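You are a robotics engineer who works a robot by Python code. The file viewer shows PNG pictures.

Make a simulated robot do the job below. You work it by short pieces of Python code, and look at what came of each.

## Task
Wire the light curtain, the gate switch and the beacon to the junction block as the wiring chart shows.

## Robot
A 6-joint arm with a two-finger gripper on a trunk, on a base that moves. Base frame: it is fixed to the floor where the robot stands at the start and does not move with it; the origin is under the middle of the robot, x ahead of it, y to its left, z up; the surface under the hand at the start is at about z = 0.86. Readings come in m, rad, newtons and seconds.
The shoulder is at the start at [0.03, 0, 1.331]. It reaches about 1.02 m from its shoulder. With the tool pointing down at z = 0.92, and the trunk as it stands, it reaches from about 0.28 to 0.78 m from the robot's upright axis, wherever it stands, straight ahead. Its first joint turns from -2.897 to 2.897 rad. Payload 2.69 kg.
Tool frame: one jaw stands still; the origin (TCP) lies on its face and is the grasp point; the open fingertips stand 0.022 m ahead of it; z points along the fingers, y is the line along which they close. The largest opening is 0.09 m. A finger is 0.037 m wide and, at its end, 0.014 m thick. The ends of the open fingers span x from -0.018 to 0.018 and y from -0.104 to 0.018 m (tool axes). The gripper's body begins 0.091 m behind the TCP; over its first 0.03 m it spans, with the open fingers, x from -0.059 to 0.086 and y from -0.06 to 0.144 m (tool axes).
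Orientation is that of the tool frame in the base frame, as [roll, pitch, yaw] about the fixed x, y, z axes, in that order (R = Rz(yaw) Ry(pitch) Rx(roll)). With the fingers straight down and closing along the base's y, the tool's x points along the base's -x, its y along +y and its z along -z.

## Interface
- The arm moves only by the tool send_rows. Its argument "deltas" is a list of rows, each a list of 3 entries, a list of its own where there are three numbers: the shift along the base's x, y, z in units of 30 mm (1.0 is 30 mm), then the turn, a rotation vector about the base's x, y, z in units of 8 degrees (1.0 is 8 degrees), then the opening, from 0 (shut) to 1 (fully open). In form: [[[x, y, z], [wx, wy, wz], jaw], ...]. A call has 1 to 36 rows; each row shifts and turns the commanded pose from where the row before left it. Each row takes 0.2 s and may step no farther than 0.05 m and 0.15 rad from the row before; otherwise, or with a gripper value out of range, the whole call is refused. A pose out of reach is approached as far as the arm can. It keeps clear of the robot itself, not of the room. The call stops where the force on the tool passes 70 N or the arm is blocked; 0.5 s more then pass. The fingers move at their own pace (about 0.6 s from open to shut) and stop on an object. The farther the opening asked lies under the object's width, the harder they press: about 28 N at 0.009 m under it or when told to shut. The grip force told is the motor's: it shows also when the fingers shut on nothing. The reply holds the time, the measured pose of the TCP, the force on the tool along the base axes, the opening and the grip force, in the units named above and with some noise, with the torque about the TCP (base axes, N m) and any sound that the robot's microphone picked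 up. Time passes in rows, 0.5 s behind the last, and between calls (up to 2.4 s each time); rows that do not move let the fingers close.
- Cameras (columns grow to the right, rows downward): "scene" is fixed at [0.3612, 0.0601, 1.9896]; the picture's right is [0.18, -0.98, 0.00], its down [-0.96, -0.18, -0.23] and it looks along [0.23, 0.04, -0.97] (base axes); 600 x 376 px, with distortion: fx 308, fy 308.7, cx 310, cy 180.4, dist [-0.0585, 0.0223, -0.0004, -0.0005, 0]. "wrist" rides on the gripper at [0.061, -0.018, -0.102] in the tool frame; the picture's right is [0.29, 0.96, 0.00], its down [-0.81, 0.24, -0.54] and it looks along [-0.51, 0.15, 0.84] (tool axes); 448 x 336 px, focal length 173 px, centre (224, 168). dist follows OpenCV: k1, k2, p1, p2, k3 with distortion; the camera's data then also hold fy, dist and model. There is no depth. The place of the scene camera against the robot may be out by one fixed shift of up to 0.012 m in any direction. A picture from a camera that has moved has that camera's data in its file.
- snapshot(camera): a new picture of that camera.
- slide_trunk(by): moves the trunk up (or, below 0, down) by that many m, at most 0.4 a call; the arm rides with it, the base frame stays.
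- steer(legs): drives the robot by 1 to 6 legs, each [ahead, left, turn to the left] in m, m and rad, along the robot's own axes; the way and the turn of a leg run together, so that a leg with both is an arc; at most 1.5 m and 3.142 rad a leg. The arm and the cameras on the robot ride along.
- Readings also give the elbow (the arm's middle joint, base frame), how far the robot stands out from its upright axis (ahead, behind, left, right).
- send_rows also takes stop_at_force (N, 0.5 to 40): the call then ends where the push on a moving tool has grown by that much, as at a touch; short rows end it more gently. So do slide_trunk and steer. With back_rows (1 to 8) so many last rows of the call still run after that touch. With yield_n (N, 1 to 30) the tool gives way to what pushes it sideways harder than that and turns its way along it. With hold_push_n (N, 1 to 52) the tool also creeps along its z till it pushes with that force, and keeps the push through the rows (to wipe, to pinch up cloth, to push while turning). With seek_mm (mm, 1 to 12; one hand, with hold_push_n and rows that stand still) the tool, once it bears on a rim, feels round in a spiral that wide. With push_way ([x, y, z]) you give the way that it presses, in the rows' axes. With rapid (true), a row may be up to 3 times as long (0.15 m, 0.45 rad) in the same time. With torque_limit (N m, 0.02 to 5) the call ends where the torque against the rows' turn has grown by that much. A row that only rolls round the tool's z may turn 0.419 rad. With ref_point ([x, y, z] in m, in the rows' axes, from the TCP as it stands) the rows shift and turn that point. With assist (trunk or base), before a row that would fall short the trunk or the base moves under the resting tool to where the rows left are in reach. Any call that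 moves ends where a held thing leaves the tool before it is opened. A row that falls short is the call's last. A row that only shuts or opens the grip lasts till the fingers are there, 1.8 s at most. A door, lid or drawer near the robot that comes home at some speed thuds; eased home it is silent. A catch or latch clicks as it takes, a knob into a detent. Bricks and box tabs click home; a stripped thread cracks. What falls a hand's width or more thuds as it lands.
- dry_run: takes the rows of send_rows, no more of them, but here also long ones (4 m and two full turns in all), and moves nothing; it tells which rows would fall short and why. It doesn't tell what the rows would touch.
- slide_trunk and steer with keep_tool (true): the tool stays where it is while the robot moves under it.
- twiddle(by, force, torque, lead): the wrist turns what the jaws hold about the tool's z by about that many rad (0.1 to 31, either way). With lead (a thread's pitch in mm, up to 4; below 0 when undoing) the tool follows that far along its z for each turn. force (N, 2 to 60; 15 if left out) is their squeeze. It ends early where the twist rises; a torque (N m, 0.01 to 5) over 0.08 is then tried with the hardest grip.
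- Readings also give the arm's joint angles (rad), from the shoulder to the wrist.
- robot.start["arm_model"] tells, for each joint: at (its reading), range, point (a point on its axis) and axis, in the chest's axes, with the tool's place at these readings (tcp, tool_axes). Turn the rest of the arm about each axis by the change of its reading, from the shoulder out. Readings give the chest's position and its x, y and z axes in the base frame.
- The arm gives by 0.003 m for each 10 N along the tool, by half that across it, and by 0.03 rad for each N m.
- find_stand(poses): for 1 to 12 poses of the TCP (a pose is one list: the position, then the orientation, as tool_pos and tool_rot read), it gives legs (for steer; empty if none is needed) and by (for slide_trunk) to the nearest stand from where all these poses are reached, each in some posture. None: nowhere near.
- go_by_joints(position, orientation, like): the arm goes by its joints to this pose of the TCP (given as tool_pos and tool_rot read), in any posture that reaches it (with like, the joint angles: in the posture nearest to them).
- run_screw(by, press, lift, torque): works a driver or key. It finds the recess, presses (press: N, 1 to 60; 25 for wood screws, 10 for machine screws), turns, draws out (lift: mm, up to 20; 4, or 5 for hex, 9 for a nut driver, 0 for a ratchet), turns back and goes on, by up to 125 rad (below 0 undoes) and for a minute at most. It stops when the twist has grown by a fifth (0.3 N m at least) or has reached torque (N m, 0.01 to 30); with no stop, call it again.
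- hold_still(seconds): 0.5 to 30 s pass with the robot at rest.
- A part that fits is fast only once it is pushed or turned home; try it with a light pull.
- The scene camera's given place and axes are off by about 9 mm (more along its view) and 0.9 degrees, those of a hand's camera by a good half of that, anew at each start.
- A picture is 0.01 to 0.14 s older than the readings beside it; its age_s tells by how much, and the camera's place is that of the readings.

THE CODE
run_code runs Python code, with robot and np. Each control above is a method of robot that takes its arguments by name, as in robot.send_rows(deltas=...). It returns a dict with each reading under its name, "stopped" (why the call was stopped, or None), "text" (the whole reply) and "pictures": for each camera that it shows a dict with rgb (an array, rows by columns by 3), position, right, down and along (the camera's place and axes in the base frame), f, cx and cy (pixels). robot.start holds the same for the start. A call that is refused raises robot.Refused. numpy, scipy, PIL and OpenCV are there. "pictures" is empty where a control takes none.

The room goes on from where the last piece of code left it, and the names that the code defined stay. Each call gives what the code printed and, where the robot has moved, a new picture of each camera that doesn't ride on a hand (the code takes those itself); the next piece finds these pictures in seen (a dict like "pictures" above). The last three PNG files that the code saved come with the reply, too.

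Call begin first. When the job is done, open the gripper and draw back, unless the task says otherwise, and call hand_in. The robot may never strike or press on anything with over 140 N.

Request:
begin()

```text
The code runs in /workdir/runs/start0.
time: 0.0
tool_pos: [0.3526, -0.3285, 1.1513]
tool_rot: [3.141, -0.001, -3.141]
wrist_force: [0.1, 0.0, -0.4]
ft_torque: [0.0, 0.02, 0.02]
grip_width: 0.0899
finger_force: 0.1
joint angles: [0.794, 0.454, 0.0, 2.089, 0.0, 0.597, -0.794]
elbow: [0.18, -0.1524, 1.6785]
trunk travel left (down, up): [-0.399, 0.141]
robot x, y, heading: [-0.0028, 0.0029, -0.001]
stands out: [0.437, 0.27, 0.27, 0.435]
chest position: [0.0031, -0.0023, 1.3291]
chest axes: [[1.0, 0.0, -0.0021], [0.0, 1.0, 0.0017], [0.0021, -0.0017, 1.0]]
at 0 s; pictures: scene
```

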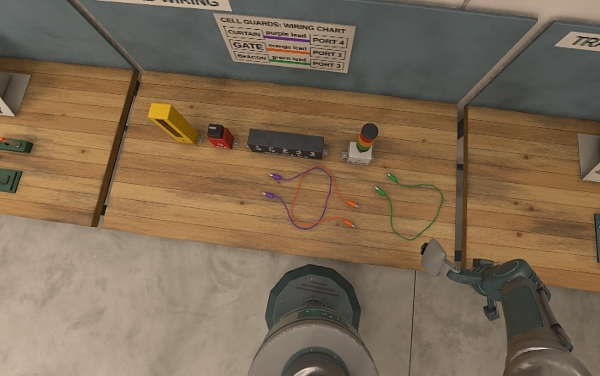

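```python
from PIL import Image
import cv2, os
print({k:v for k,v in robot.start.items() if k not in('pictures',)})
p=robot.start['pictures']['scene']
print({k:v for k,v in p.items() if k!='rgb'})
im=Image.fromarray(p['rgb'])
im.crop((130,0,470,260)).resize((1360,1040),Image.LANCZOS).save('a.png')
w=robot.snapshot(camera='wrist')
print({k:v for k,v in w['pictures']['wrist'].items() if k!='rgb'})
Image.fromarray(w['pictures']['wrist']['rgb']).resize((896,672),Image.LANCZOS).save('w.png')
print(os.getcwd())
```

```text
{'stopped': None, 'text': 'time: 0.0\ntool_pos: [0.3526, -0.3285, 1.1513]\ntool_rot: [3.141, -0.001, -3.141]\nwrist_force: [0.1, 0.0, -0.4]\nft_torque: [0.0, 0.02, 0.02]\ngrip_width: 0.0899\nfinger_force: 0.1\njoint angles: [0.794, 0.454, 0.0, 2.089, 0.0, 0.597, -0.794]\nelbow: [0.18, -0.1524, 1.6785]\ntrunk travel left (down, up): [-0.399, 0.141]\nrobot x, y, heading: [-0.0028, 0.0029, -0.001]\nstands out: [0.437, 0.27, 0.27, 0.435]\nchest position: [0.0031, -0.0023, 1.3291]\nchest axes: [[1.0, 0.0, -0.0021], [0.0, 1.0, 0.0017], [0.0021, -0.0017, 1.0]]', 'time': 0.0, 'tool_pos': [0.3526, -0.3285, 1.1513], 'tool_rot': [3.141, -0.001, -3.141], 'wrist_force': [0.1, 0.0, -0.4], 'ft_torque': [0.0, 0.02, 0.02], 'grip_width': 0.0899, 'finger_force': 0.1, 'joint angles': [0.794, 0.454, 0.0, 2.089, 0.0, 0.597, -0.794], 'elbow': [0.18, -0.1524, 1.6785], 'trunk travel left (down, up)': [-0.399, 0.141], 'robot x, y, heading': [-0.0028, 0.0029, -0.001], 'stands out': [0.437, 0.27, 0.27, 0.435], 'chest position': [0.0031, -0.0023, 1.3291], 'chest axes': [[1.0, 0.0, -0.0021], [0.0, 1.0, 0.0017], [0.0021, -0.0017, 1.0]], 'arm_model': {'at': [0.7943, 0.45309, 0.0, 2.08951, 0.00035, 0.5976, -0.79465], 'range': [[-2.86234, 2.86234], [-1.46608, 2.05949], [0.0, 0.0], [0.03491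, 2.56563], [-2.86234, 2.86234], [-2.00713, 2.00713], [-3.00197, 3.00197]], 'point': [[0.0276, 0.002, -0.1724], [0.0272, 0.0023, 0.0007], [0.0643, -0.0355, 0.1103], [0.1758, -0.1491, 0.3487], [0.2462, -0.2207, 0.2723], [0.3472, -0.3235, 0.0624], [0.3475, -0.3237, -0.0076]], 'axis': [[0.0021, -0.0017, -1.0], [0.7134, 0.7007, 0.0003], [0.0, 0.0, 0.0], [0.7134, 0.7007, 0.0003], [0.3968, -0.4037, -0.8244], [0.7136, 0.7005, 0.0005], [0.0032, -0.0026, -1.0]], 'slides': [False, False, False, False, False, False, False], 'tcp': [0.348, -0.3241, -0.1756], 'tool_axes': [[-1.0, -0.0001, -0.0032], [-0.0001, 1.0, -0.0026], [0.0032, -0.0026, -1.0]]}}
{'position': array([0.3612, 0.0601, 1.9896]), 'right': array([ 0.1836, -0.983 ,  0.    ]), 'down': array([-0.9558, -0.1785, -0.2337]), 'along': array([ 0.2297,  0.0429, -0.9723]), 'f': 308.0, 'cx': 310.0, 'cy': 180.4, 'fy': 308.7, 'dist': array([-0.0585,  0.0223, -0.0004, -0.0005,  0.    ]), 'model': 'radial', 'age_s': 0.071}
{'position': array([ 0.2914, -0.3458,  1.2522]), 'right': array([-0.2877,  0.9578,  0.0024]), 'down': array([0.81  , 0.242 , 0.5342]), 'along': array([ 0.511 ,  0.1556, -0.8453]), 'f': 173.4, 'cx': 224.0, 'cy': 168.0, 'age_s': 0.04}
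/workdir/runs/start0
at 0 s; pictures: a.png, w.png
```

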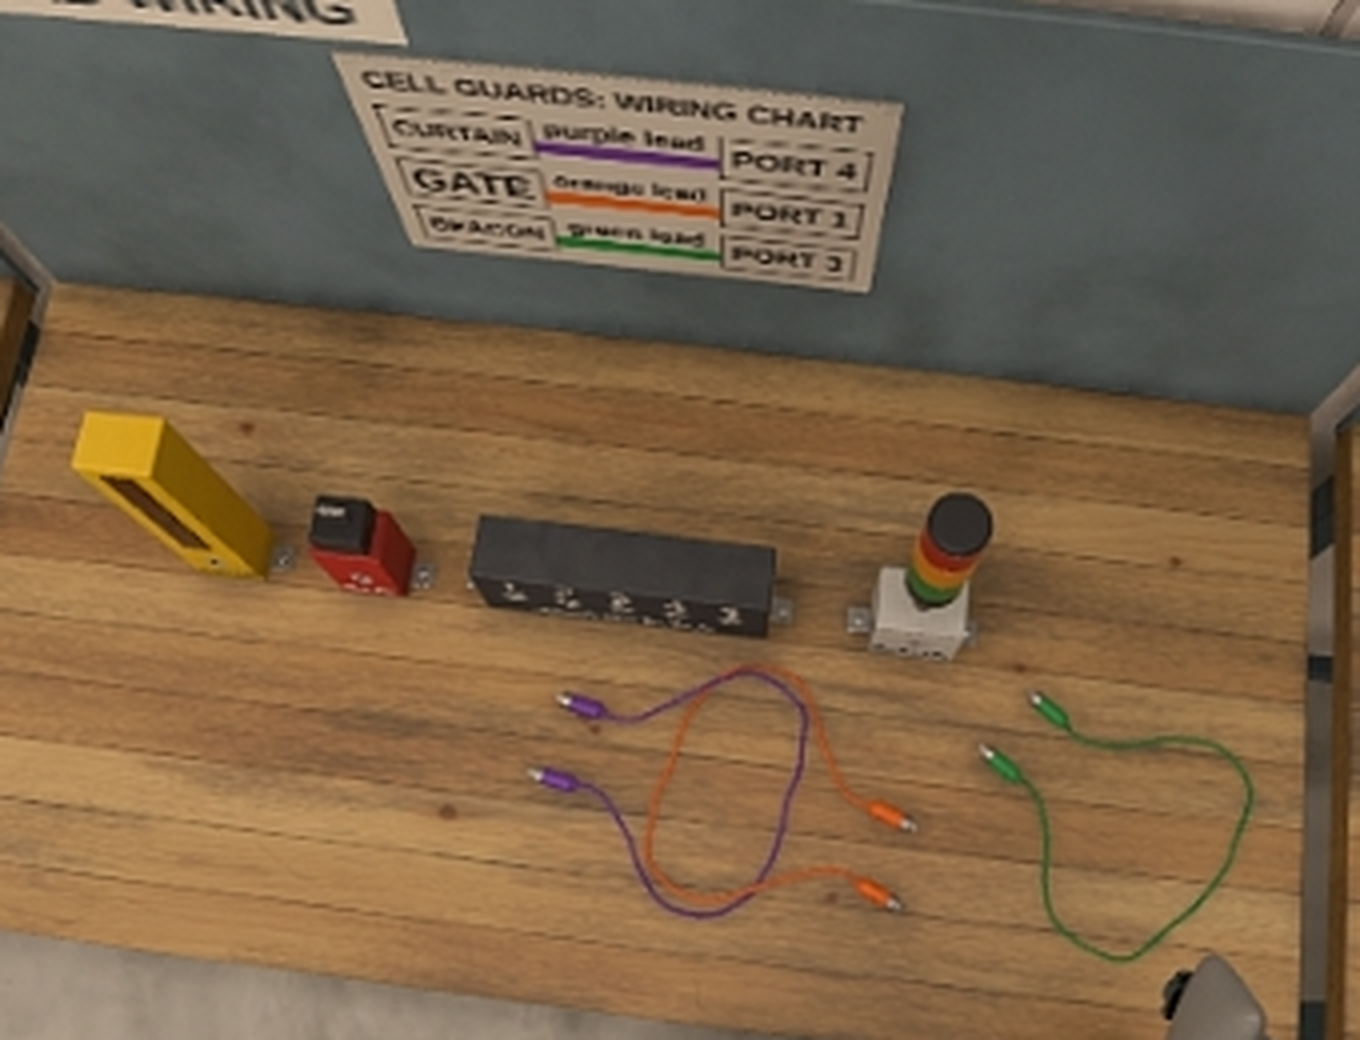

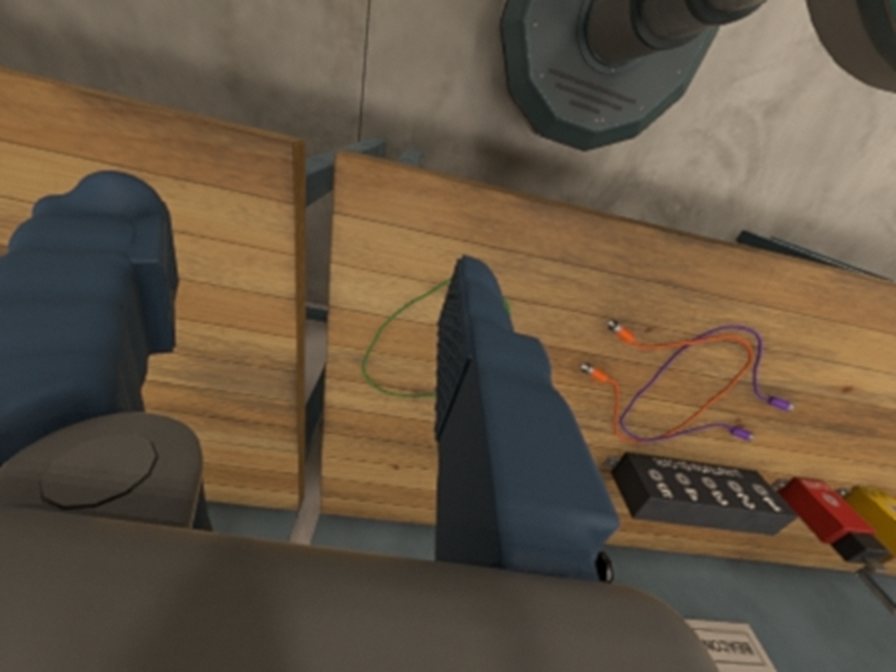

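```python
from scipy.spatial.transform import Rotation as Rot
import json
def ray(p,u,v):
    if 'dist' in p:
        K=np.array([[p['f'],0,p['cx']],[0,p.get('fy',p['f']),p['cy']],[0,0,1]])
        x,y=cv2.undistortPoints(np.array([[[u,v]]],float),K,np.array(p['dist']))[0,0]
    else:
        x=(u-p['cx'])/p['f'];y=(v-p['cy'])/p['f']
    d=np.array(p['right'])*x+np.array(p['down'])*y+np.array(p['along'])
    return np.array(p['position']),d/np.linalg.norm(d)
def onz(p,u,v,z=0.86):
    o,d=ray(p,u,v);return o+d*(z-o[2])/d[2]
def proj(p,X):
    X=np.array(X,float)-p['position']
    c=np.array([X@p['right'],X@p['down'],X@p['along']])
    if 'dist' in p:
        K=np.array([[p['f'],0,p['cx']],[0,p.get('fy',p['f']),p['cy']],[0,0,1]])
        return cv2.projectPoints(c[None],np.zeros(3),np.zeros(3),K,np.array(p['dist']))[0][0,0]
    return np.array([p['cx']+p['f']*c[0]/c[2],p['cy']+p['f']*c[1]/c[2]])
S0=robot.start['pictures']['scene']
def z2(u,v):return 130+u/4-0.375,v/4-0.375
np.set_printoptions(precision=4,suppress=True)
for n,(u,v) in dict(curt=(235,578),gate=(378,593),blkL=(490,608),blkR=(768,637),bea=(912,657),p1t=(560,699),p1b=(606,713),p2t=(530,772),p2b=(578,783),o1t=(915,828),o1b=(870,808),o2t=(900,908),o2b=(858,882),g1t=(1033,694),g1b=(1066,725),g2t=(983,748),g2b=(1018,778),edgeL=(0,930),edgeR=(1000,1040),backL=(60,283),backR=(1310,413)).items():
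    print(n,onz(S0,*z2(u,v)))
```

```text
curt [0.6839 0.605  0.86  ]
gate [0.6943 0.462  0.86  ]
blkL [0.6992 0.3509 0.86  ]
blkR [0.7196 0.0816 0.86  ]
bea [ 0.7253 -0.0574  0.86  ]
p1t [0.623  0.2648 0.86  ]
p1b [0.6176 0.2191 0.86  ]
p2t [0.549  0.2774 0.86  ]
p2b [0.5471 0.231  0.86  ]
o1t [ 0.563  -0.0845  0.86  ]
o1b [ 0.5738 -0.0405  0.86  ]
o2t [ 0.4877 -0.082   0.86  ]
o2b [ 0.5041 -0.0405  0.86  ]
g1t [ 0.7104 -0.1764  0.86  ]
g1b [ 0.6861 -0.2112  0.86  ]
g2t [ 0.6496 -0.1364  0.86  ]
g2b [ 0.6272 -0.1727  0.86  ]
edgeL [0.313  0.7284 0.86  ]
edgeR [ 0.3879 -0.1883  0.86  ]
backL [0.968  0.8829 0.86  ]
backR [ 1.0575 -0.4212  0.86  ]
at 0 s; pictures: none, as the robot has not moved
```

```python
R0=np.diag([-1.,1,-1])
def Rt(yaw,tilt,roll=0):
    return Rot.from_euler('z',yaw,degrees=True).as_matrix()@Rot.from_euler('x',roll,degrees=True).as_matrix()@Rot.from_euler('y',-tilt,degrees=True).as_matrix()@R0
ST={'r':robot.start,'jaw':1.0}
def upd(r):
    ST['r']=r; return r
def cur():
    r=ST['r']; return np.array(r['tool_pos']),Rot.from_euler('xyz',r['tool_rot']).as_matrix()
def brief(r):
    print('pos',r['tool_pos'],'rot',r['tool_rot'],'F',r['wrist_force'],'T',r['ft_torque'],'w',r['grip_width'],'gf',r['finger_force'],'q',r['joint angles'],'stop',r['stopped'])
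    ex=[l for l in r['text'].split('\n') if l.split(':')[0] not in ('time','tool_pos','tool_rot','wrist_force','ft_torque','grip_width','finger_force','joint angles','elbow','trunk travel left (down, up)','robot x, y, heading','stands out','chest position','chest axes')]
    if ex: print('   ',ex)
def mkrows(p0,Ra,p1,Rb,jaw,step=0.03,astep=0.10):
    dp=np.array(p1)-p0; rv=Rot.from_matrix(Rb@Ra.T).as_rotvec()
    n=int(max(1,np.ceil(np.linalg.norm(dp)/step),np.ceil(np.linalg.norm(rv)/astep)))
    return [[(dp/n/0.03).tolist(),(rv/n/np.radians(8)).tolist(),float(jaw)] for i in range(n)]
def move(p1,Rb=None,jaw=None,step=0.03,astep=0.10,quiet=False,**kw):
    p0,Ra=cur()
    if Rb is None:Rb=Ra
    if jaw is None:jaw=ST['jaw']
    ST['jaw']=jaw
    rows=mkrows(p0,Ra,p1,Rb,jaw,step,astep)
    for i in range(0,len(rows),36):
        r=upd(robot.send_rows(deltas=rows[i:i+36],**kw))
        if r['stopped']:break
    if not quiet: brief(r)
    return r
def dry(p1,Rb):
    p0,Ra=cur()
    print(robot.dry_run(deltas=mkrows(p0,Ra,p1,Rb,ST['jaw'],0.04,0.12))['text'])
PICS={}
def snap(name,save=True,scale=2,rot=True):
    r=robot.snapshot(camera='wrist'); p=r['pictures']['wrist']
    p['tcp'],p['R']=cur()
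    PICS[name]=p
    if save:
        im=Image.fromarray(p['rgb'])
        if rot: im=im.rotate(180)
        im.resize((448*scale,336*scale),Image.LANCZOS).save(name+'.png')
    return p
AM=robot.start['arm_model']
def fk(q):
    T=np.eye(4)
    for i in range(7):
        a=np.array(AM['axis'][i]);
        if np.linalg.norm(a)<.5: continue
        R=Rot.from_rotvec(a/np.linalg.norm(a)*(q[i]-AM['at'][i])).as_matrix();pt=np.array(AM['point'][i])
        M=np.eye(4);M[:3,:3]=R;M[:3,3]=pt-R@pt;T=T@M
    return T[:3,:3]@np.array(AM['tcp'])+T[:3,3],T[:3,:3]@np.array(AM['tool_axes']).T
print(fk(robot.start['joint angles']))
dry([0.50,0.15,1.05],Rt(0,0))
r=move([0.50,0.15,1.10],Rt(0,0))
print(snap('v1').keys())
```

```text
(array([ 0.3482, -0.3242, -0.1759]), array([[-1.    , -0.    ,  0.0032],
       [-0.    ,  1.    , -0.0029],
       [-0.0032, -0.0029, -1.    ]]))
every row is in reach
pos [0.4981, 0.1501, 1.1012] rot [-3.14, -0.001, -3.141] F [-1.2, 0.3, 0.2] T [0.0, 0.03, 0.01] w 0.0899 gf 0.2 q [-0.311, 0.602, 0.0, 2.0, 0.002, 0.539, 0.311] stop None
    ["joints allow a turn about the tool's z of: [2.618, -3.316]"]
dict_keys(['position', 'right', 'down', 'along', 'f', 'cx', 'cy', 'age_s', 'rgb', 'tcp', 'R'])
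at 5 s; pictures: scene, v1.png
```

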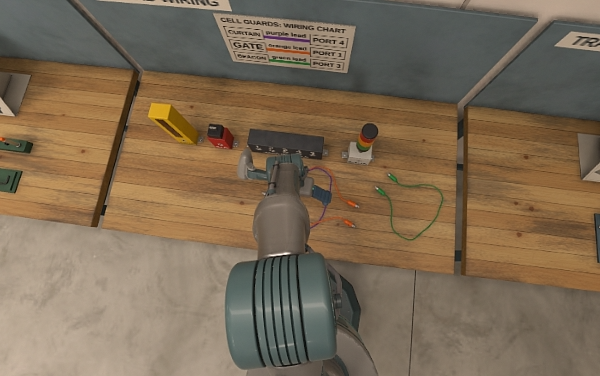

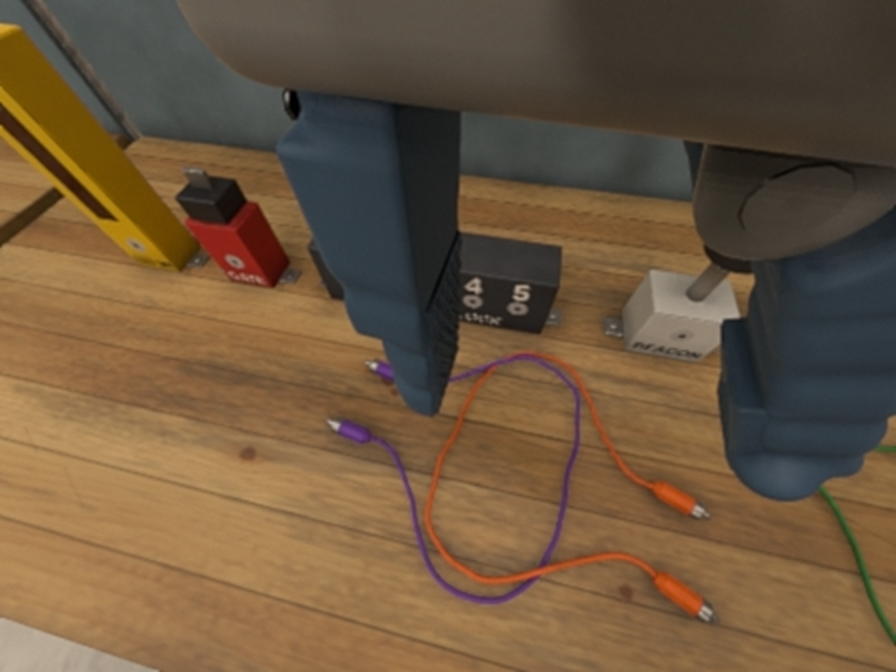

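```python
r=move([0.56,-0.01,0.94],Rt(0,0))
snap('v2',scale=3)
r=move([0.60,0.26,0.96],Rt(0,0))
snap('v3',scale=3)
```

```text
pos [0.5617, -0.0098, 0.9388] rot [-3.14, -0.001, -3.141] F [-0.3, 0.6, -1.1] T [-0.03, 0.01, -0.03] w 0.0899 gf 0.0 q [0.017, 0.997, 0.0, 1.794, 0.002, 0.349, -0.019] stop None
    ["joints allow a turn about the tool's z of: [2.967, -2.967]"]
pos [0.6009, 0.2611, 0.9597] rot [3.137, 0.004, 3.141] F [-0.3, 0.3, -0.1] T [0.0, 0.02, -0.01] w 0.0899 gf 0.0 q [-0.428, 1.079, 0.0, 1.457, 0.003, 0.595, 0.424] stop None
    ["joints allow a turn about the tool's z of: [2.443, -3.316]"]
at 11 s; pictures: scene, v2.png, v3.png
```

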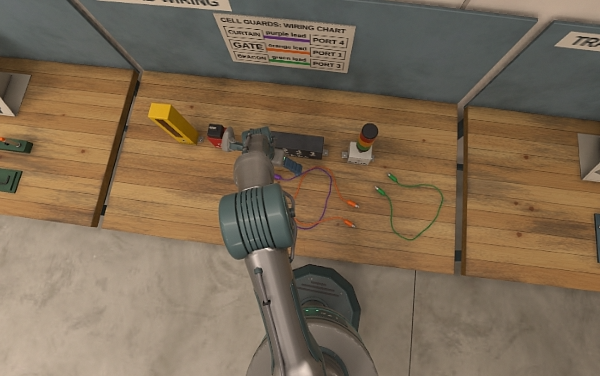

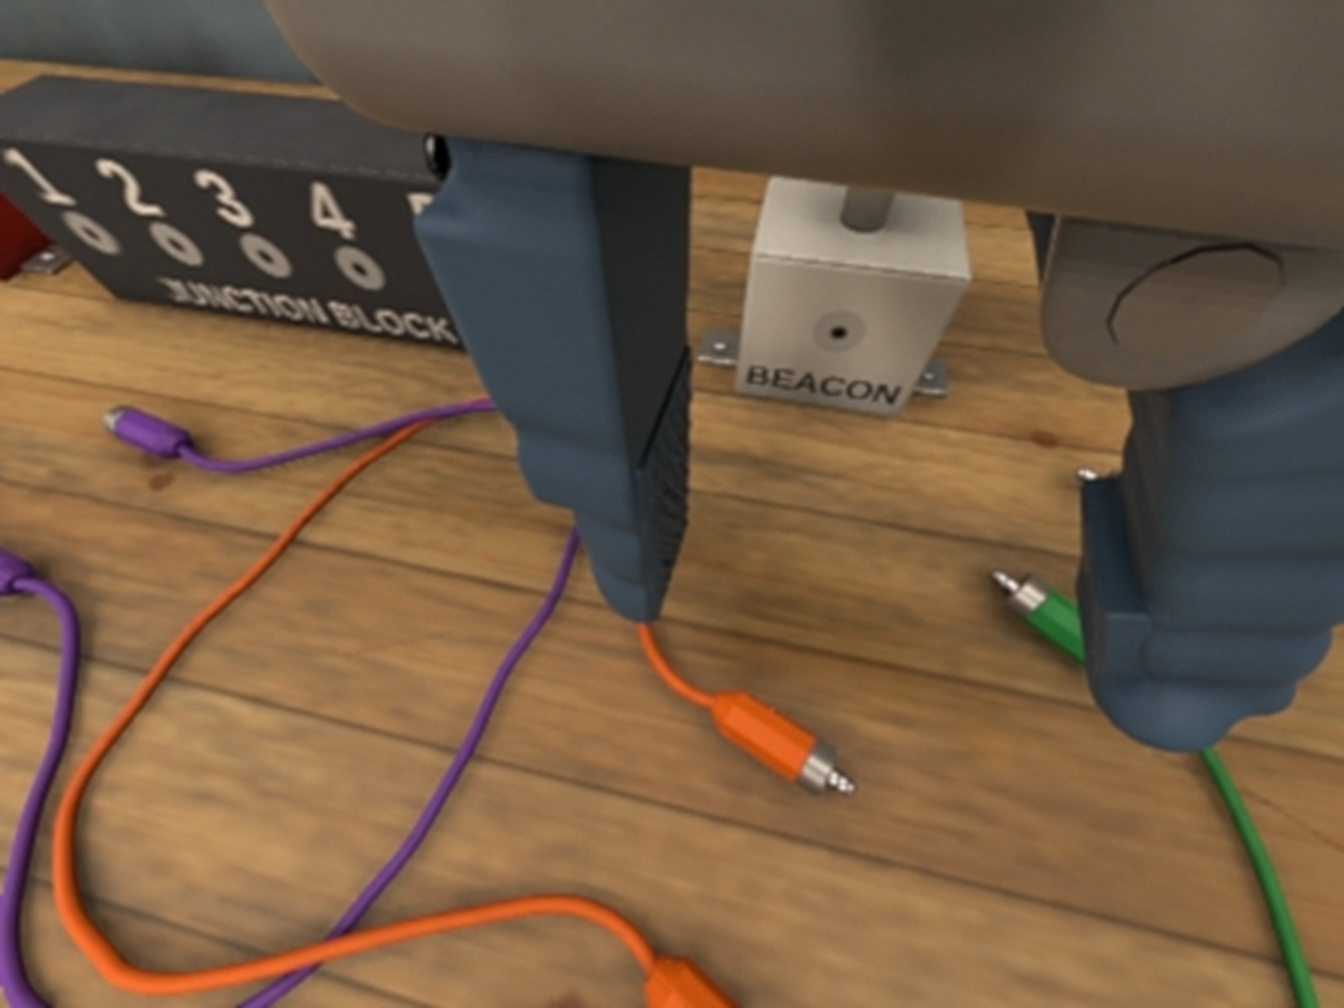

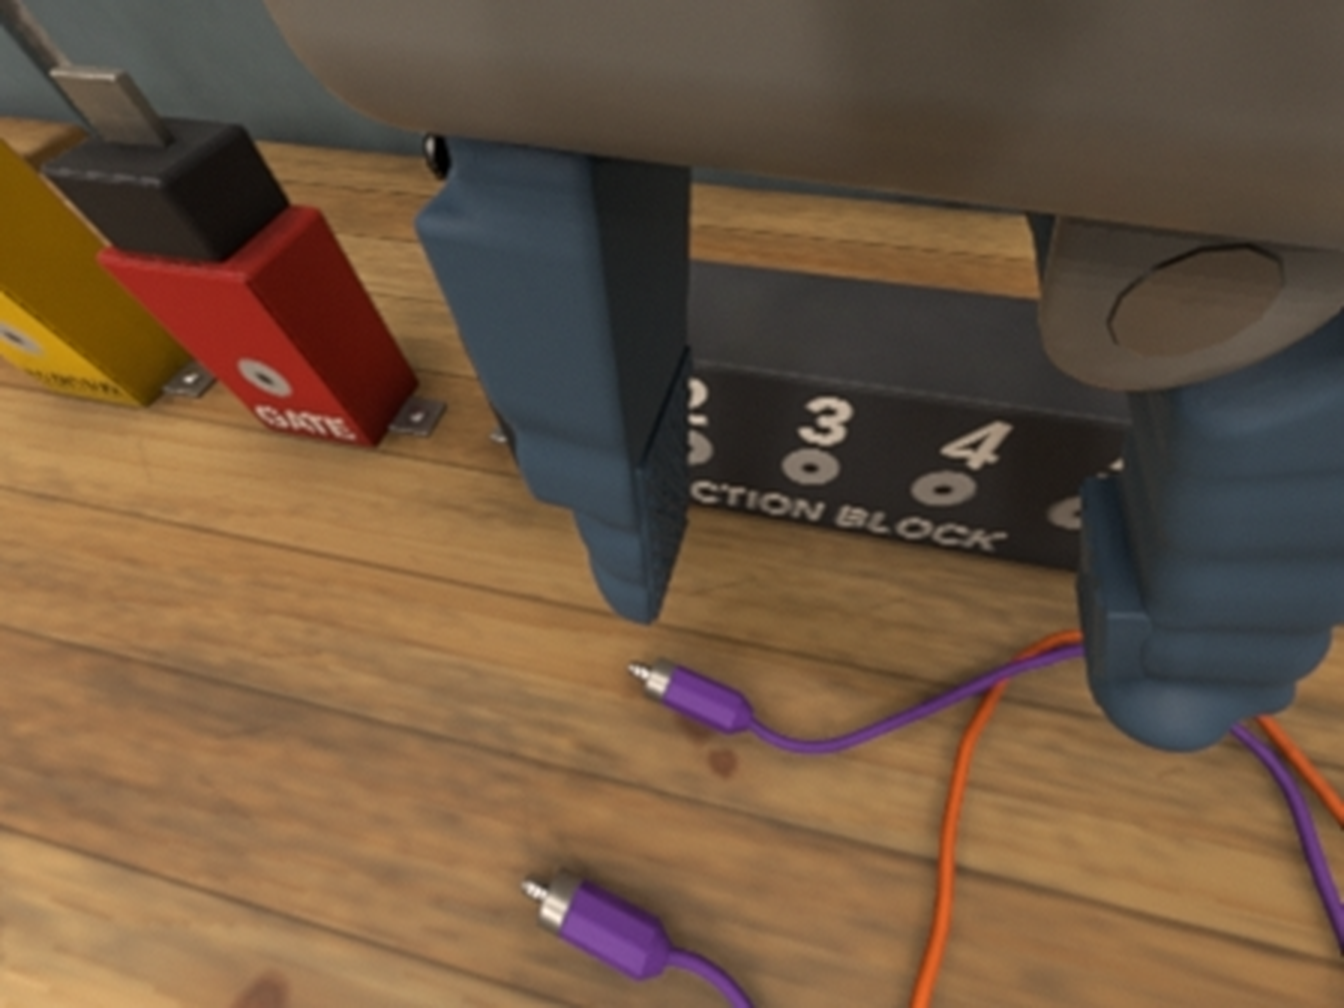

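```python
for i in range(6):
    r=robot.snapshot(camera='wrist');p=r['pictures']['wrist']
    print(p['position'],p['along'],p['right'],r.get('tool_pos'),r.get('tool_rot'),r.get('time'))
print(r['text'])
for i in range(5):
    r=upd(robot.hold_still(seconds=0.5));print(r['tool_pos'],r['tool_rot'],r['joint angles'],r['chest position'],r['robot x, y, heading'],r['wrist_force'])
print(r['text'])
```

```text
[0.5398 0.2408 1.0615] [ 0.5163  0.1574 -0.8418] [-0.2871  0.9579  0.003 ] None None None
[0.5398 0.2408 1.0615] [ 0.5163  0.1574 -0.8418] [-0.2871  0.9579  0.003 ] None None None
[0.5398 0.2408 1.0615] [ 0.5163  0.1574 -0.8418] [-0.2871  0.9579  0.003 ] None None None
[0.5398 0.2408 1.0615] [ 0.5163  0.1574 -0.8418] [-0.2871  0.9579  0.003 ] None None None
[0.5398 0.2408 1.0615] [ 0.5163  0.1574 -0.8418] [-0.2871  0.9579  0.003 ] None None None
[0.5398 0.2408 1.0615] [ 0.5163  0.1574 -0.8418] [-0.2871  0.9579  0.003 ] None None None
taken
[0.6006, 0.2611, 0.9601] [3.137, 0.004, 3.141] [-0.428, 1.079, 0.0, 1.459, 0.003, 0.595, 0.426] [0.0047, 0.0019, 1.3296] [-0.0028, 0.0029, -0.001] [-0.3, -0.4, 0.1]
[0.6006, 0.2611, 0.9601] [3.137, 0.004, 3.141] [-0.428, 1.079, 0.0, 1.459, 0.003, 0.595, 0.426] [0.0047, 0.0019, 1.3296] [-0.0028, 0.0029, -0.001] [0.5, -0.8, 0.4]
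[0.6006, 0.2611, 0.9601] [3.137, 0.004, 3.141] [-0.428, 1.079, 0.0, 1.459, 0.003, 0.595, 0.426] [0.0047, 0.0019, 1.3296] [-0.0028, 0.0029, -0.001] [-0.7, 0.5, 0.1]
[0.6006, 0.2611, 0.9601] [3.137, 0.004, 3.141] [-0.428, 1.079, 0.0, 1.459, 0.003, 0.595, 0.426] [0.0047, 0.0019, 1.3296] [-0.0028, 0.0029, -0.001] [0.0, 0.9, 1.4]
[0.6006, 0.2611, 0.9601] [3.137, 0.004, 3.141] [-0.428, 1.079, 0.0, 1.459, 0.003, 0.595, 0.426] [0.0047, 0.0019, 1.3296] [-0.0028, 0.0029, -0.001] [-0.5, 0.2, -0.2]
time: 13.5
tool_pos: [0.6006, 0.2611, 0.9601]
tool_rot: [3.137, 0.004, 3.141]
wrist_force: [-0.5, 0.2, -0.2]
mean force: [-0.1, 0.11, 0.24]
ft_torque: [-0.02, -0.01, -0.02]
grip_width: 0.0899
finger_force: 0.0
joint angles: [-0.428, 1.079, 0.0, 1.459, 0.003, 0.595, 0.426]
elbow: [0.3733, 0.1566, 1.4883]
trunk travel left (down, up): [-0.399, 0.141]
robot x, y, heading: [-0.0028, 0.0029, -0.001]
stands out: [0.685, 0.27, 0.418, 0.27]
chest position: [0.0047, 0.0019, 1.3296]
chest axes: [[1.0, 0.0, -0.0037], [0.0, 1.0, -0.0015], [0.0037, 0.0015, 1.0]]
at 13 s; pictures: scene
```

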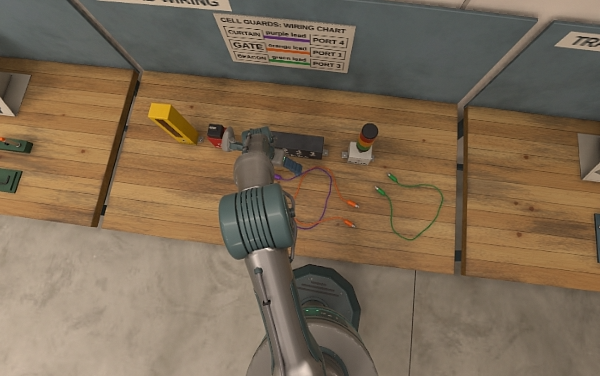

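```python
from scipy.optimize import least_squares
IDX=[0,1,3,4,5,6]
def chest():
    r=ST['r'];return np.array(r['chest position']),np.array(r['chest axes']).T
def ik(p,R,q0,ch=None):
    c,A=ch if ch is not None else chest()
    pl=A.T@(np.array(p)-c);Rl=A.T@R
    def f(x):
        q=np.zeros(7);q[IDX]=x;pp,RR=fk(q)
        return np.r_[pp-pl,0.2*Rot.from_matrix(RR@Rl.T).as_rotvec(),1e-4*(x-np.array(q0)[IDX])]
    s=least_squares(f,np.array(q0)[IDX]);q=np.zeros(7);q[IDX]=s.x
    return q,np.linalg.norm(s.fun[:6])
def simpath(wps,q0=None,ch=None,start=None,verbose=True):
    q=np.array(ST['r']['joint angles']) if q0 is None else np.array(q0)
    p0,Ra=cur() if start is None else start
    rng=np.array(AM['range'])
    for p1,Rb in wps:
        p1=np.array(p1,float);rv=Rot.from_matrix(Rb@Ra.T).as_rotvec()
        n=int(max(1,np.ceil(np.linalg.norm(p1-p0)/.03),np.ceil(np.linalg.norm(rv)/.1)))
        mx=0;m6=9;bad=False;me=0
        for i in range(1,n+1):
            qn,e=ik(p0+(p1-p0)*i/n,Rot.from_rotvec(rv*i/n).as_matrix()@Ra,q,ch)
            mx=max(mx,np.abs(qn-q).max());m6=min(m6,abs(qn[5]));q=qn;me=max(me,e)
            bad|=bool(((q<rng[:,0]-1e-6)|(q>rng[:,1]+1e-6)).any())
        if verbose:print(p1,'q',q.round(2),'maxstep %.2f min|q6| %.2f err %.4f'%(mx,m6,me),'LIMIT' if bad else '')
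        p0,Ra=p1,Rb
    return q
def snap(name,save=True,scale=3,rot=True,hold=True):
    if hold: upd(robot.hold_still(seconds=0.5))
    r=robot.snapshot(camera='wrist'); p=r['pictures']['wrist']
    p['tcp'],p['R']=cur(); p['q']=ST['r']['joint angles']
    PICS[name]=p
    if save: show(name,scale,rot)
    return p
def show(name,scale=3,rot=True):
    im=Image.fromarray(PICS[name]['rgb'])
    if rot: im=im.rotate(180)
    im.resize((448*scale,336*scale),Image.LANCZOS).save(name+'.png')
cal=[([0.60,0.26,0.96],Rt(0,0)),([0.60,0.17,0.97],Rt(0,10)),([0.58,0.22,0.98],Rt(-35,5)),([0.56,0.28,1.0],Rt(-65,10)),([0.55,0.22,1.04],Rt(-20,0,12)),([0.52,0.2,0.95],Rt(10,0,-12)),([0.57,0.16,0.97],Rt(35,10)),([0.56,0.12,0.99],Rt(70,15)),([0.55,0.12,1.03],Rt(100,5)),([0.6,0.2,1.02],Rt(30,-12)),([0.6,0.33,0.96],Rt(10,10)),([0.60,0.22,0.93],Rt(4,10))]
simpath(cal)
```

```text
[0.6  0.26 0.96] q [-0.42  1.09  0.    1.45  0.    0.6   0.42] maxstep 0.01 min|q6| 0.60 err 0.0000 
[0.6  0.17 0.97] q [-0.31  0.97  0.    1.73 -0.18  0.28  0.48] maxstep 0.08 min|q6| 0.28 err 0.0000 
[0.58 0.22 0.98] q [-0.41  0.98  0.    1.65 -0.16  0.47  1.16] maxstep 0.12 min|q6| 0.30 err 0.0000 
[0.56 0.28 1.  ] q [-0.55  0.97  0.    1.58 -0.29  0.63  1.93] maxstep 0.14 min|q6| 0.49 err 0.0000 
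[0.55 0.22 1.04] q [-0.33  0.8   0.    1.85  0.45  0.39  0.27] maxstep 0.23 min|q6| 0.37 err 0.0000 
[0.52 0.2  0.95] q [-0.47  1.    0.    1.76 -0.44  0.48  0.7 ] maxstep 0.14 min|q6| 0.40 err 0.0000 
[0.57 0.16 0.97] q [-0.26  0.93  0.    1.84  0.3   0.21 -0.64] maxstep 0.37 min|q6| 0.21 err 0.0000 
[0.56 0.12 0.99] q [-0.11  0.89  0.    1.89  0.78  0.34 -1.84] maxstep 0.23 min|q6| 0.22 err 0.0000 
[0.55 0.12 1.03] q [-0.18  0.81  0.    1.85  0.19  0.49 -1.73] maxstep 0.13 min|q6| 0.36 err 0.0000 
[0.6  0.2  1.02] q [-0.35  1.03  0.    1.37 -0.04  0.94 -0.15] maxstep 0.15 min|q6| 0.51 err 0.0000 
[0.6  0.33 0.96] q [-0.54  1.08  0.    1.47 -0.15  0.42  0.5 ] maxstep 0.16 min|q6| 0.42 err 0.0000 
[0.6  0.22 0.93] q [-0.38  1.07  0.    1.63 -0.19  0.27  0.5 ] maxstep 0.05 min|q6| 0.27 err 0.0000
at 13 s; pictures: none, as the robot has not moved
```

```python
for i,(p,R) in enumerate(cal):
    r=move(p,R,quiet=True)
    if r['stopped']: brief(r);break
    snap('c%d'%i,save=False)
    print(i,ST['r']['tool_pos'],ST['r']['wrist_force'])
def sheet(names,fn,cols=4,scale=1):
    rows=(len(names)+cols-1)//cols
    S=Image.new('RGB',(448*cols*scale,336*rows*scale))
    for i,n in enumerate(names):
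        S.paste(Image.fromarray(PICS[n]['rgb']).rotate(180).resize((448*scale,336*scale),Image.LANCZOS),(448*scale*(i%cols),336*scale*(i//cols)))
    S.save(fn)
sheet(['c%d'%i for i in range(12)],'sheet.png')
```

```text
0 [0.5987, 0.259, 0.9598] [1.0, 0.2, -0.9]
1 [0.6009, 0.1708, 0.971] [0.3, 0.1, 0.1]
2 [0.5789, 0.2195, 0.9789] [-0.3, 0.0, 0.4]
3 [0.5605, 0.2818, 1.0012] [-0.7, -0.1, 0.1]
4 [0.551, 0.2182, 1.0404] [-0.2, -0.2, -0.6]
5 [0.5195, 0.2, 0.9495] [-0.1, -0.5, 0.1]
6 [0.5684, 0.1604, 0.9713] [-1.0, -0.1, -0.9]
7 [0.5616, 0.1191, 0.9895] [0.1, -0.5, -0.5]
8 [0.5484, 0.1193, 1.0303] [0.7, 0.4, -1.0]
9 [0.5989, 0.2011, 1.0178] [-0.2, 0.9, -0.8]
10 [0.6024, 0.3306, 0.9609] [0.2, -0.3, 0.2]
11 [0.5983, 0.2191, 0.9304] [0.8, -0.4, -0.4]
at 41 s; pictures: scene, sheet.png
```

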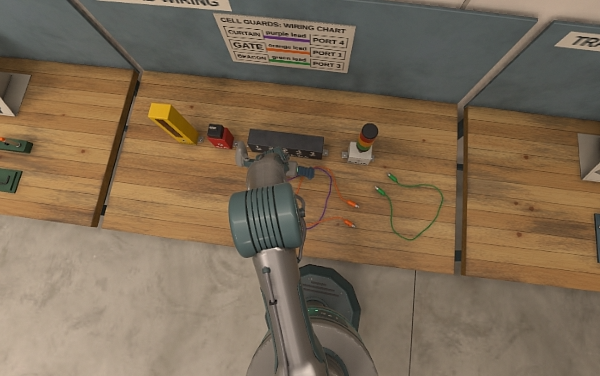

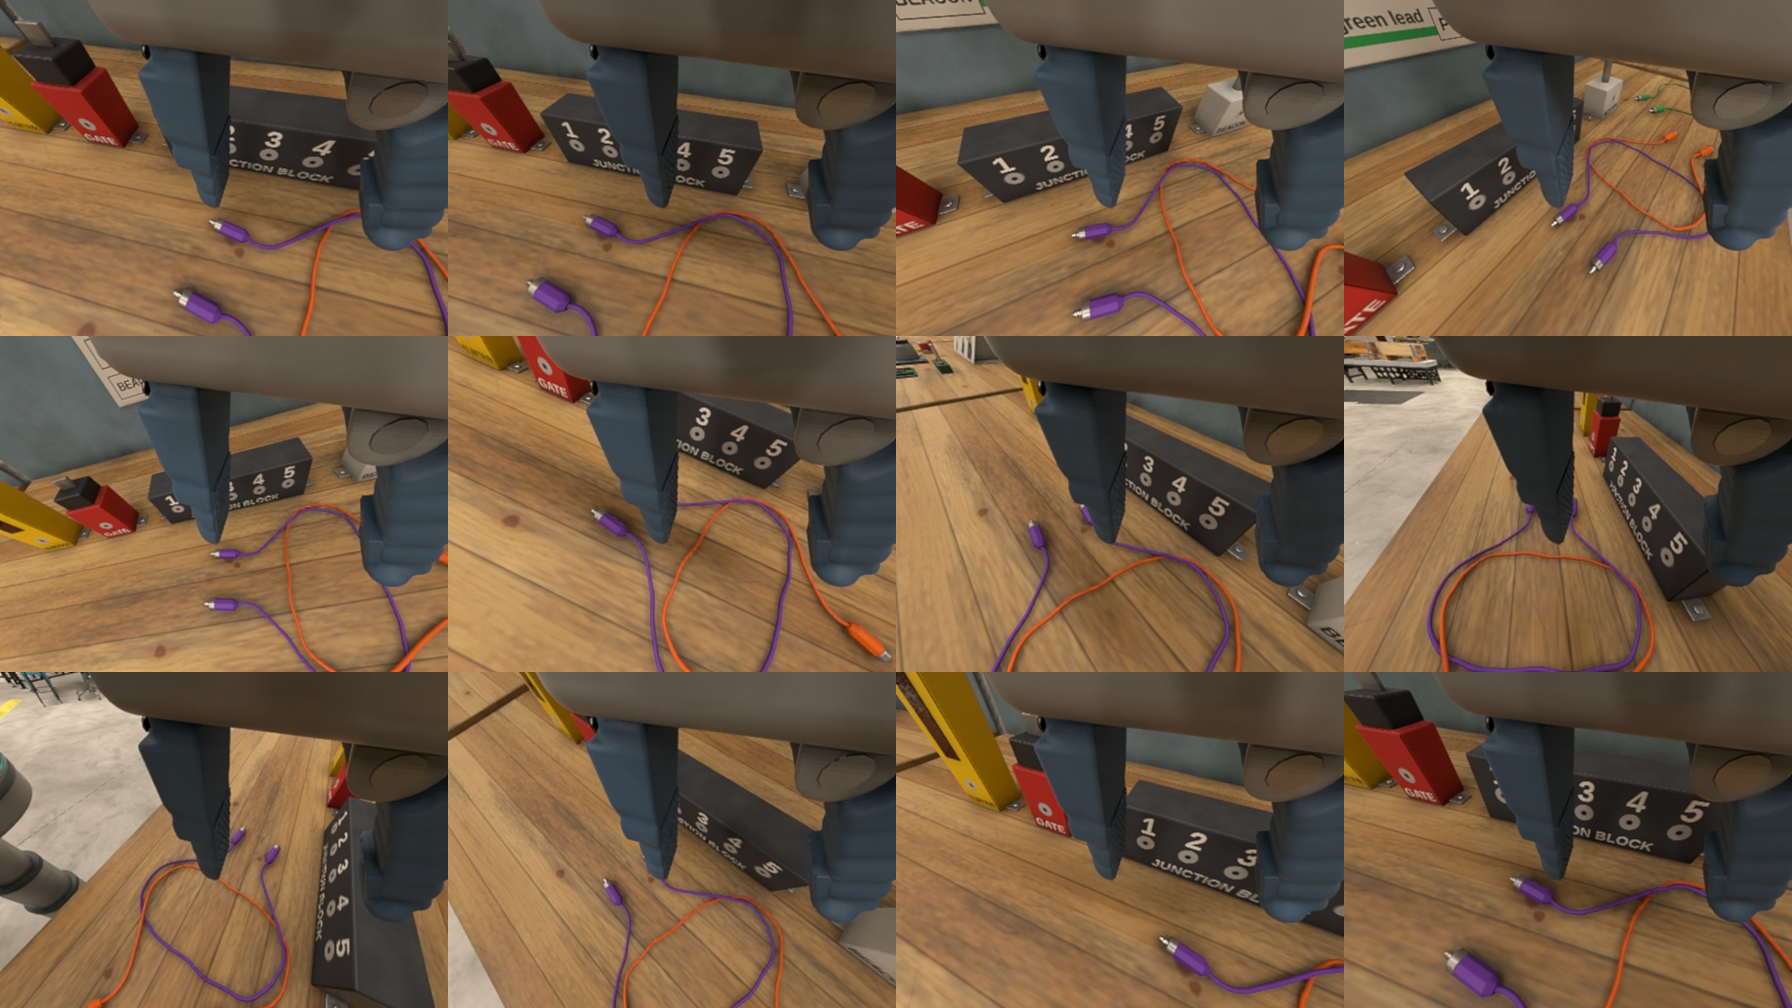

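```python
def un(U,V,s=1):  # rotated, scaled picture -> raw pixel
    return 447-((U+0.5)/s-0.5),335-((V+0.5)/s-0.5)
def tri(obs):
    A=np.zeros((3,3));b=np.zeros(3)
    for p,(u,v) in obs:
        o,d=ray(p,u,v);M=np.eye(3)-np.outer(d,d);A+=M;b+=M@o
    X=np.linalg.solve(A,b)
    return X,[np.round(proj(p,X)-np.array(uv),1).tolist() for p,uv in obs]
def so(i,U,V): return (PICS['c%d'%i],un(U-448*(i%4),V-336*(i//4)))
SK={}
for n,o in dict(p1=[so(1,577,146),so(2,1014,177),so(3,1478,202),so(10,1146,849)],p2=[so(2,1055,168),so(3,1513,178),so(10,1188,856)],p3=[so(0,270,155),so(5,699,433),so(6,1147,481),so(10,1237,873),so(11,1584,813)],p4=[so(0,314,163),so(1,683,165),so(4,258,493),so(5,731,448),so(6,1177,500),so(11,1631,822)],p5=[so(1,723,170),so(2,1157,139),so(4,288,487),so(5,763,463),so(6,1211,521),so(7,1667,557),so(8,329,950),so(11,1679,832)],gate=[so(0,88,126),so(1,497,119),so(4,102,520),so(5,545,372),so(10,1045,808),so(11,1407,776)],bea=[(PICS['v2'],un(838,332,3)),so(2,1224,118),(PICS['v1'],un(682,336,2))],cur=[(PICS['v3'],un(14,336,3)),(PICS['v1'],un(136,246,2)),so(4,33,534),so(10,969,775)]).items():
    X,e=tri(o);SK[n]=X;print(n,X,e)
p=PICS['c0'];Rc=np.array([p['right'],p['down'],p['along']]).T
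for n in ['c0','c3','c7','c8']:
    p=PICS[n];Rc=np.array([p['right'],p['down'],p['along']]).T
    print(p['R'].T@(p['position']-p['tcp']),Rot.from_matrix(p['R'].T@Rc).as_rotvec())
```

```text
p1 [0.6647 0.3234 0.8921] [[0.5, -0.4], [-2.2, -0.4], [-1.0, 0.7], [1.8, 2.5]]
p2 [0.6571 0.2751 0.906 ] [[1.5, 1.6], [0.9, 1.7], [1.1, -4.7]]
p3 [0.6755 0.2217 0.8947] [[0.1, 1.4], [1.2, -0.5], [0.5, 0.9], [0.6, -1.5], [-2.7, -0.0]]
p4 [0.6758 0.1721 0.896 ] [[1.0, 0.4], [0.4, -0.1], [-2.9, 4.2], [1.7, -0.7], [3.8, 0.3], [-0.3, -1.9]]
p5 [0.678  0.1243 0.8989] [[2.8, -1.6], [0.3, 3.5], [-0.9, 5.0], [1.4, 0.9], [4.2, -0.5], [2.2, -1.7], [4.0, -1.1], [-1.3, -1.3]]
gate [0.6692 0.4873 0.8815] [[-0.6, 5.6], [5.0, -7.7], [-2.7, -1.9], [-0.1, 6.4], [1.9, 0.5], [-4.4, 0.5]]
bea [ 0.7122 -0.0505  0.8743] [[-2.6, -3.8], [-3.9, 2.0], [5.1, 2.3]]
cur [0.6335 0.5753 0.9167] [[9.4, 5.2], [-0.3, 4.1], [-6.8, -2.5], [1.7, -5.0]]
[ 0.06   -0.0189 -0.1029] [-0.4837 -0.363   1.2413]
[ 0.0588 -0.0188 -0.1012] [-0.4842 -0.3612  1.2428]
[ 0.0612 -0.0175 -0.1015] [-0.4871 -0.3592  1.2402]
[ 0.0609 -0.0187 -0.1012] [-0.4858 -0.3569  1.2434]
at 41 s; pictures: none, as the robot has not moved
```

```python
def camR(p): 
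    M=np.array([p['right'],p['down'],p['along']]).T
    return Rot.from_matrix(M).as_matrix()
CAL=dict(t=np.zeros(3),r=np.zeros(3),f=173.4,c=np.array([224.,168.]))
def cam(p,C=None):
    C=C or CAL
    Rc=camR(p);return p['position']+Rc@C['t'],Rc@Rot.from_rotvec(C['r']).as_matrix()
def projw(p,X,C=None):
    C=C or CAL
    o,Rc=cam(p,C);c=(np.asarray(X)-o)@Rc
    return C['c']+C['f']*c[...,:2]/np.maximum(c[...,2:3],1e-6)
def rayw(p,u,v,C=None):
    C=C or CAL
    o,Rc=cam(p,C);d=Rc@np.array([(u-C['c'][0])/C['f'],(v-C['c'][1])/C['f'],1]);return o,d/np.linalg.norm(d)
def triw(obs):
    A=np.zeros((3,3));b=np.zeros(3)
    for p,(u,v) in obs:
        o,d=rayw(p,u,v);M=np.eye(3)-np.outer(d,d);A+=M;b+=M@o
    X=np.linalg.solve(A,b)
    X=least_squares(lambda X:np.concatenate([projw(p,X)-np.array(uv) for p,uv in obs]),X,x_scale=1e-3).x
    return X,[np.round(projw(p,X)-np.array(uv),1).tolist() for p,uv in obs]
def warp(p,O,U,V,w,h,res,img=None):
    # picture of plane: pixel (i,j) = O+U*i*res+V*j*res
    i,j=np.meshgrid(np.arange(w),np.arange(h))
    X=np.array(O)+i[...,None]*res*np.array(U)+j[...,None]*res*np.array(V)
    uv=projw(p,X).astype(np.float32)
    return cv2.remap(p['rgb'] if img is None else img,uv[...,0],uv[...,1],cv2.INTER_CUBIC,borderValue=0),uv
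# ring finder in a face plane
def findring(p,X0,n_yaw=4.,half=0.02,ret=False):
    a=np.radians(n_yaw);U=np.array([np.sin(a),-np.cos(a),0]);V=np.array([0,0,-1.]);res=0.00025
    N=int(2*half/res)+1
    W,uv=warp(p,np.array(X0)-half*U-half*V,U,V,N,N,res)
    g=W.astype(np.float32).mean(2) if True else None
    k=44;yy,xx=np.mgrid[-k:k+1,-k:k+1];rr=np.hypot(xx,yy)*res
    best=None
    # symmetric centre: ring edge (any sign) + dark hole
    gb=W.astype(np.float32)[...,2]
    hole=np.clip((0.0028-rr)/0.001+.5,0,1);disc=np.clip((0.0085-rr)/0.001+.5,0,1)
    m=(rr<0.011).astype(np.float32)
    for sg in (1.,-0.15):
        T=(sg*disc-hole).astype(np.float32)
        c=cv2.matchTemplate(gb,T,cv2.TM_CCOEFF_NORMED,mask=m);c=np.nan_to_num(c,nan=-1,posinf=-1,neginf=-1)
        j,i=np.unravel_index(c.argmax(),c.shape)
        if best is None or c[j,i]>best[0]:best=(c[j,i],i+k,j+k)
    s,i,j=best
    X=np.array(X0)+(i*res-half)*U+(j*res-half)*V
    if ret:
        W=W.copy();cv2.circle(W,(int(i),int(j)),34,(0,255,0),1);cv2.circle(W,(int(i),int(j)),1,(0,255,0),1);return projw(p,X),s,W
    return projw(p,X),s
man=dict(p1=[(1,577,146),(2,1014,177),(3,1478,202),(10,1146,849),(7,1613,468)],p2=[(2,1055,168),(3,1513,178),(10,1188,856),(1,607,150)],p3=[(0,270,155),(5,699,433),(6,1147,481),(10,1237,873),(11,1584,813),(9,704,829)],p4=[(0,314,163),(1,683,165),(4,258,493),(5,731,448),(6,1177,500),(11,1631,822),(7,1641,523),(9,733,850)],p5=[(1,723,170),(2,1157,139),(4,288,487),(5,763,463),(6,1211,521),(7,1667,557),(8,329,950),(11,1679,832)],gate=[(0,88,126),(1,497,119),(4,102,520),(5,545,372),(10,1045,808),(11,1407,776)])
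OBS=[];tiles=[]
for n,l in man.items():
    for i,U,V in l:
        p,uv=so(i,U,V);o,d=rayw(p,*uv);nn=np.array([np.cos(.07),np.sin(.07),0])
        X0=o+d*((SK[n]-o)@nn)/(d@nn)
        uv2,s,W=findring(p,X0,ret=True);OBS.append((n,'c%d'%i,uv2,s));tiles.append(W)
def tile(ts,fn,cols=8):
    h,w=ts[0].shape[:2];S=np.zeros((h*((len(ts)+cols-1)//cols),w*cols,3),np.uint8)
    for i,t in enumerate(ts):S[h*(i//cols):h*(i//cols+1),w*(i%cols):w*(i%cols+1)]=t
    Image.fromarray(S).save(fn)
tile(tiles,'t.png');print([round(float(o[3]),2) for o in OBS])
```

```text
[0.6, 0.74, 0.72, 0.47, 0.52, 0.64, 0.71, 0.77, 0.77, 0.8, 0.79, 0.66, 0.73, 0.78, 0.64, 0.7, 0.6, 0.62, 0.72, 0.64, 0.75, 0.64, 0.56, 0.68, 0.63, 0.43, 0.68, 0.67, 0.66, 0.7, 0.7, 0.8, 0.31, 0.4, 0.71, 0.79, 0.8]
at 41 s; pictures: t.png
```

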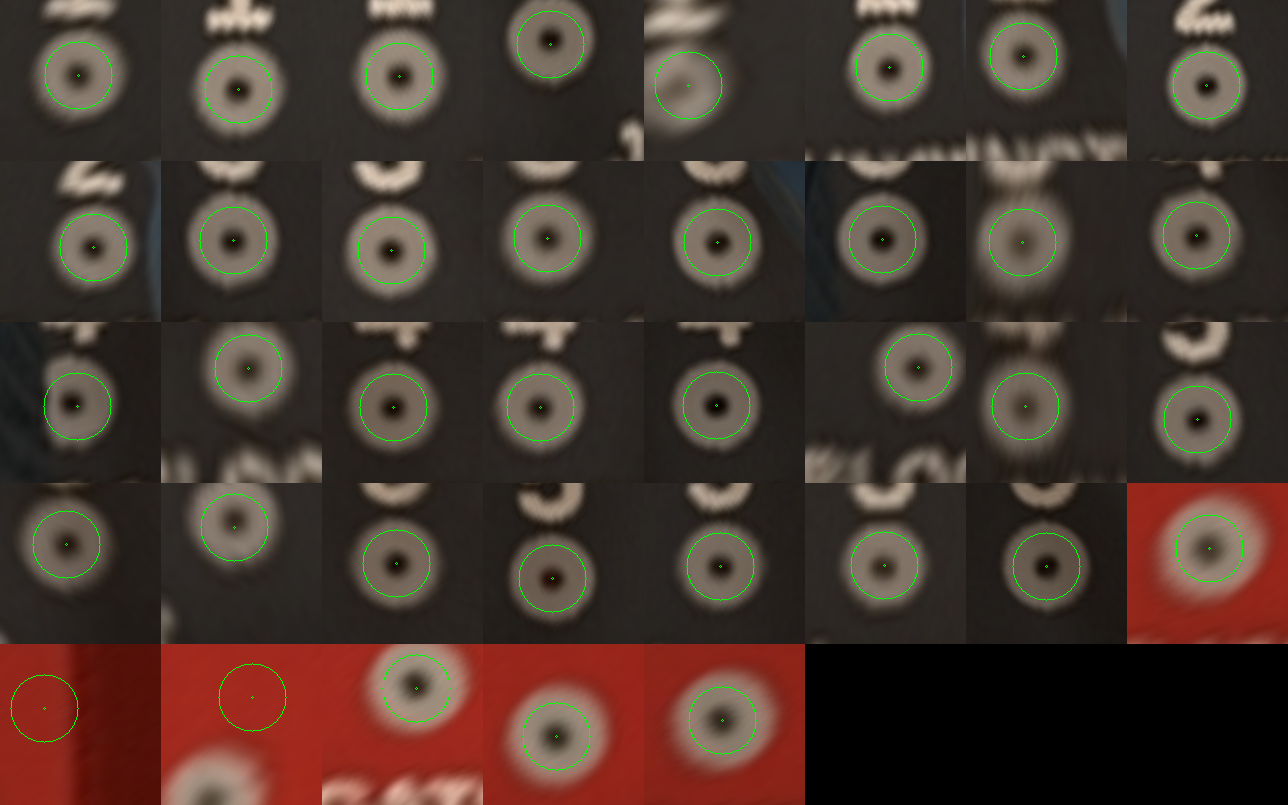

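```python
def findring(p,X0,n_yaw=4.,half=0.028,ret=False,RR=0.0105):
    a=np.radians(n_yaw);U=np.array([np.sin(a),-np.cos(a),0]);V=np.array([0,0,-1.]);res=0.00025
    N=int(round(2*half/res))+1
    W,uv=warp(p,np.array(X0)-half*U-half*V,U,V,N,N,res)
    k=52;yy,xx=np.mgrid[-k:k+1,-k:k+1];rr=np.hypot(xx,yy)*res
    best=None
    gb=W.astype(np.float32)[...,2]
    hole=np.clip((0.0024-rr)/0.002+.5,0,1);disc=np.clip((RR-rr)/0.002+.5,0,1)
    m=(rr<0.013).astype(np.float32)
    for sg in (1.,-0.15):
        T=(sg*disc-hole).astype(np.float32)
        c=cv2.matchTemplate(gb,T,cv2.TM_CCOEFF_NORMED,mask=m);c=np.nan_to_num(c,nan=-1,posinf=-1,neginf=-1)
        j,i=np.unravel_index(c.argmax(),c.shape)
        if best is None or c[j,i]>best[0]:best=(c[j,i],i+k,j+k)
    s,i,j=best
    X=np.array(X0)+(i*res-half)*U+(j*res-half)*V
    if ret:
        W=W.copy();cv2.circle(W,(int(i),int(j)),42,(0,255,0),1);cv2.circle(W,(int(i),int(j)),1,(0,255,0),1);return projw(p,X),s,W
    return projw(p,X),s
OBS=[];tiles=[]
for n,l in man.items():
    for i,U,V in l:
        p,uv=so(i,U,V)
        for it in range(2):
            o,d=rayw(p,*uv);X0=o+d*((SK[n]-o)@nn)/(d@nn)
            uv,s,W=findring(p,X0,ret=True)
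        OBS.append((n,'c%d'%i,uv,s));tiles.append(W)
tile(tiles,'t.png');print([round(float(o[3]),2) for o in OBS])
def mkC(x):return dict(t=x[:3],r=x[3:6],f=173.4+x[6]*100,c=np.array([224.,168.])+x[7:9]*100)
names=list(man)
good=[o for o in OBS if o[3]>0.8]
def res(x):
    C=mkC(x);P=x[9:].reshape(-1,3)
    return np.concatenate([projw(PICS[v],P[names.index(n)],C)-uv for n,v,uv,s in good]+[x[:3]/.01,x[3:6]/.02,x[6:9]*100/0.7])
s=least_squares(res,np.r_[np.zeros(9),np.array([SK[n] for n in names]).ravel()],x_scale=1e-2,loss='soft_l1')
print(s.x[:9],s.x[9:].reshape(-1,3),np.sqrt(np.mean(s.fun[:-9]**2)))
for o,e in zip(good,s.fun[:-9].reshape(-1,2)):print(o[0],o[1],e.round(2))
```

```text
[0.94, 0.91, 0.92, 0.96, 0.88, 0.96, 0.95, 0.94, 0.95, 0.89, 0.91, 0.94, 0.93, 0.9, 0.87, 0.94, 0.81, 0.92, 0.93, 0.95, 0.95, 0.96, 0.93, 0.95, 0.9, 0.93, 0.94, 0.96, 0.96, 0.96, 0.94, 0.72, 0.37, 0.81, 0.83, 0.81, 0.78]
[ 0.0002  0.0063 -0.0075 -0.0032  0.0064  0.0159 -0.0001 -0.001  -0.0013] [[0.6668 0.3266 0.9056]
 [0.6702 0.2765 0.9053]
 [0.6735 0.2262 0.9054]
 [0.6757 0.1758 0.9062]
 [0.6789 0.1263 0.9059]
 [0.6571 0.4709 0.9061]] 0.3001068293080714
p1 c1 [0.15 0.02]
p1 c2 [0.02 0.51]
p1 c3 [-0.28 -0.21]
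p1 c10 [ 0.18 -0.02]
p1 c7 [-0.08 -0.19]
p2 c2 [-0.08  0.39]
p2 c3 [-0.21 -0.22]
p2 c10 [0.15 0.01]
p2 c1 [ 0.04 -0.  ]
p3 c0 [0.98 0.12]
p3 c5 [ 0.32 -0.04]
p3 c6 [0.29 0.41]
p3 c10 [-0.33 -0.03]
p3 c11 [-0.6  -0.37]
p3 c9 [-0.48  0.02]
p4 c0 [ 0.41 -0.07]
p4 c1 [0.38 0.01]
p4 c4 [-0.04  0.18]
p4 c5 [ 0.04 -0.1 ]
p4 c6 [0.38 0.53]
p4 c11 [-0.66 -0.15]
p4 c7 [-0.14 -0.16]
p4 c9 [-0.33 -0.21]
p5 c1 [ 0.15 -0.07]
p5 c2 [-0.58  0.18]
p5 c4 [0.25 0.02]
p5 c5 [ 0.29 -0.08]
p5 c6 [0.46 0.8 ]
p5 c7 [-0.16 -0.18]
p5 c8 [-0.1 -0.2]
p5 c11 [-0.27 -0.33]
gate c4 [0.17 0.12]
gate c5 [ 0.05 -0.02]
gate c10 [-0.11 -0.13]
at 41 s; pictures: t.png
```

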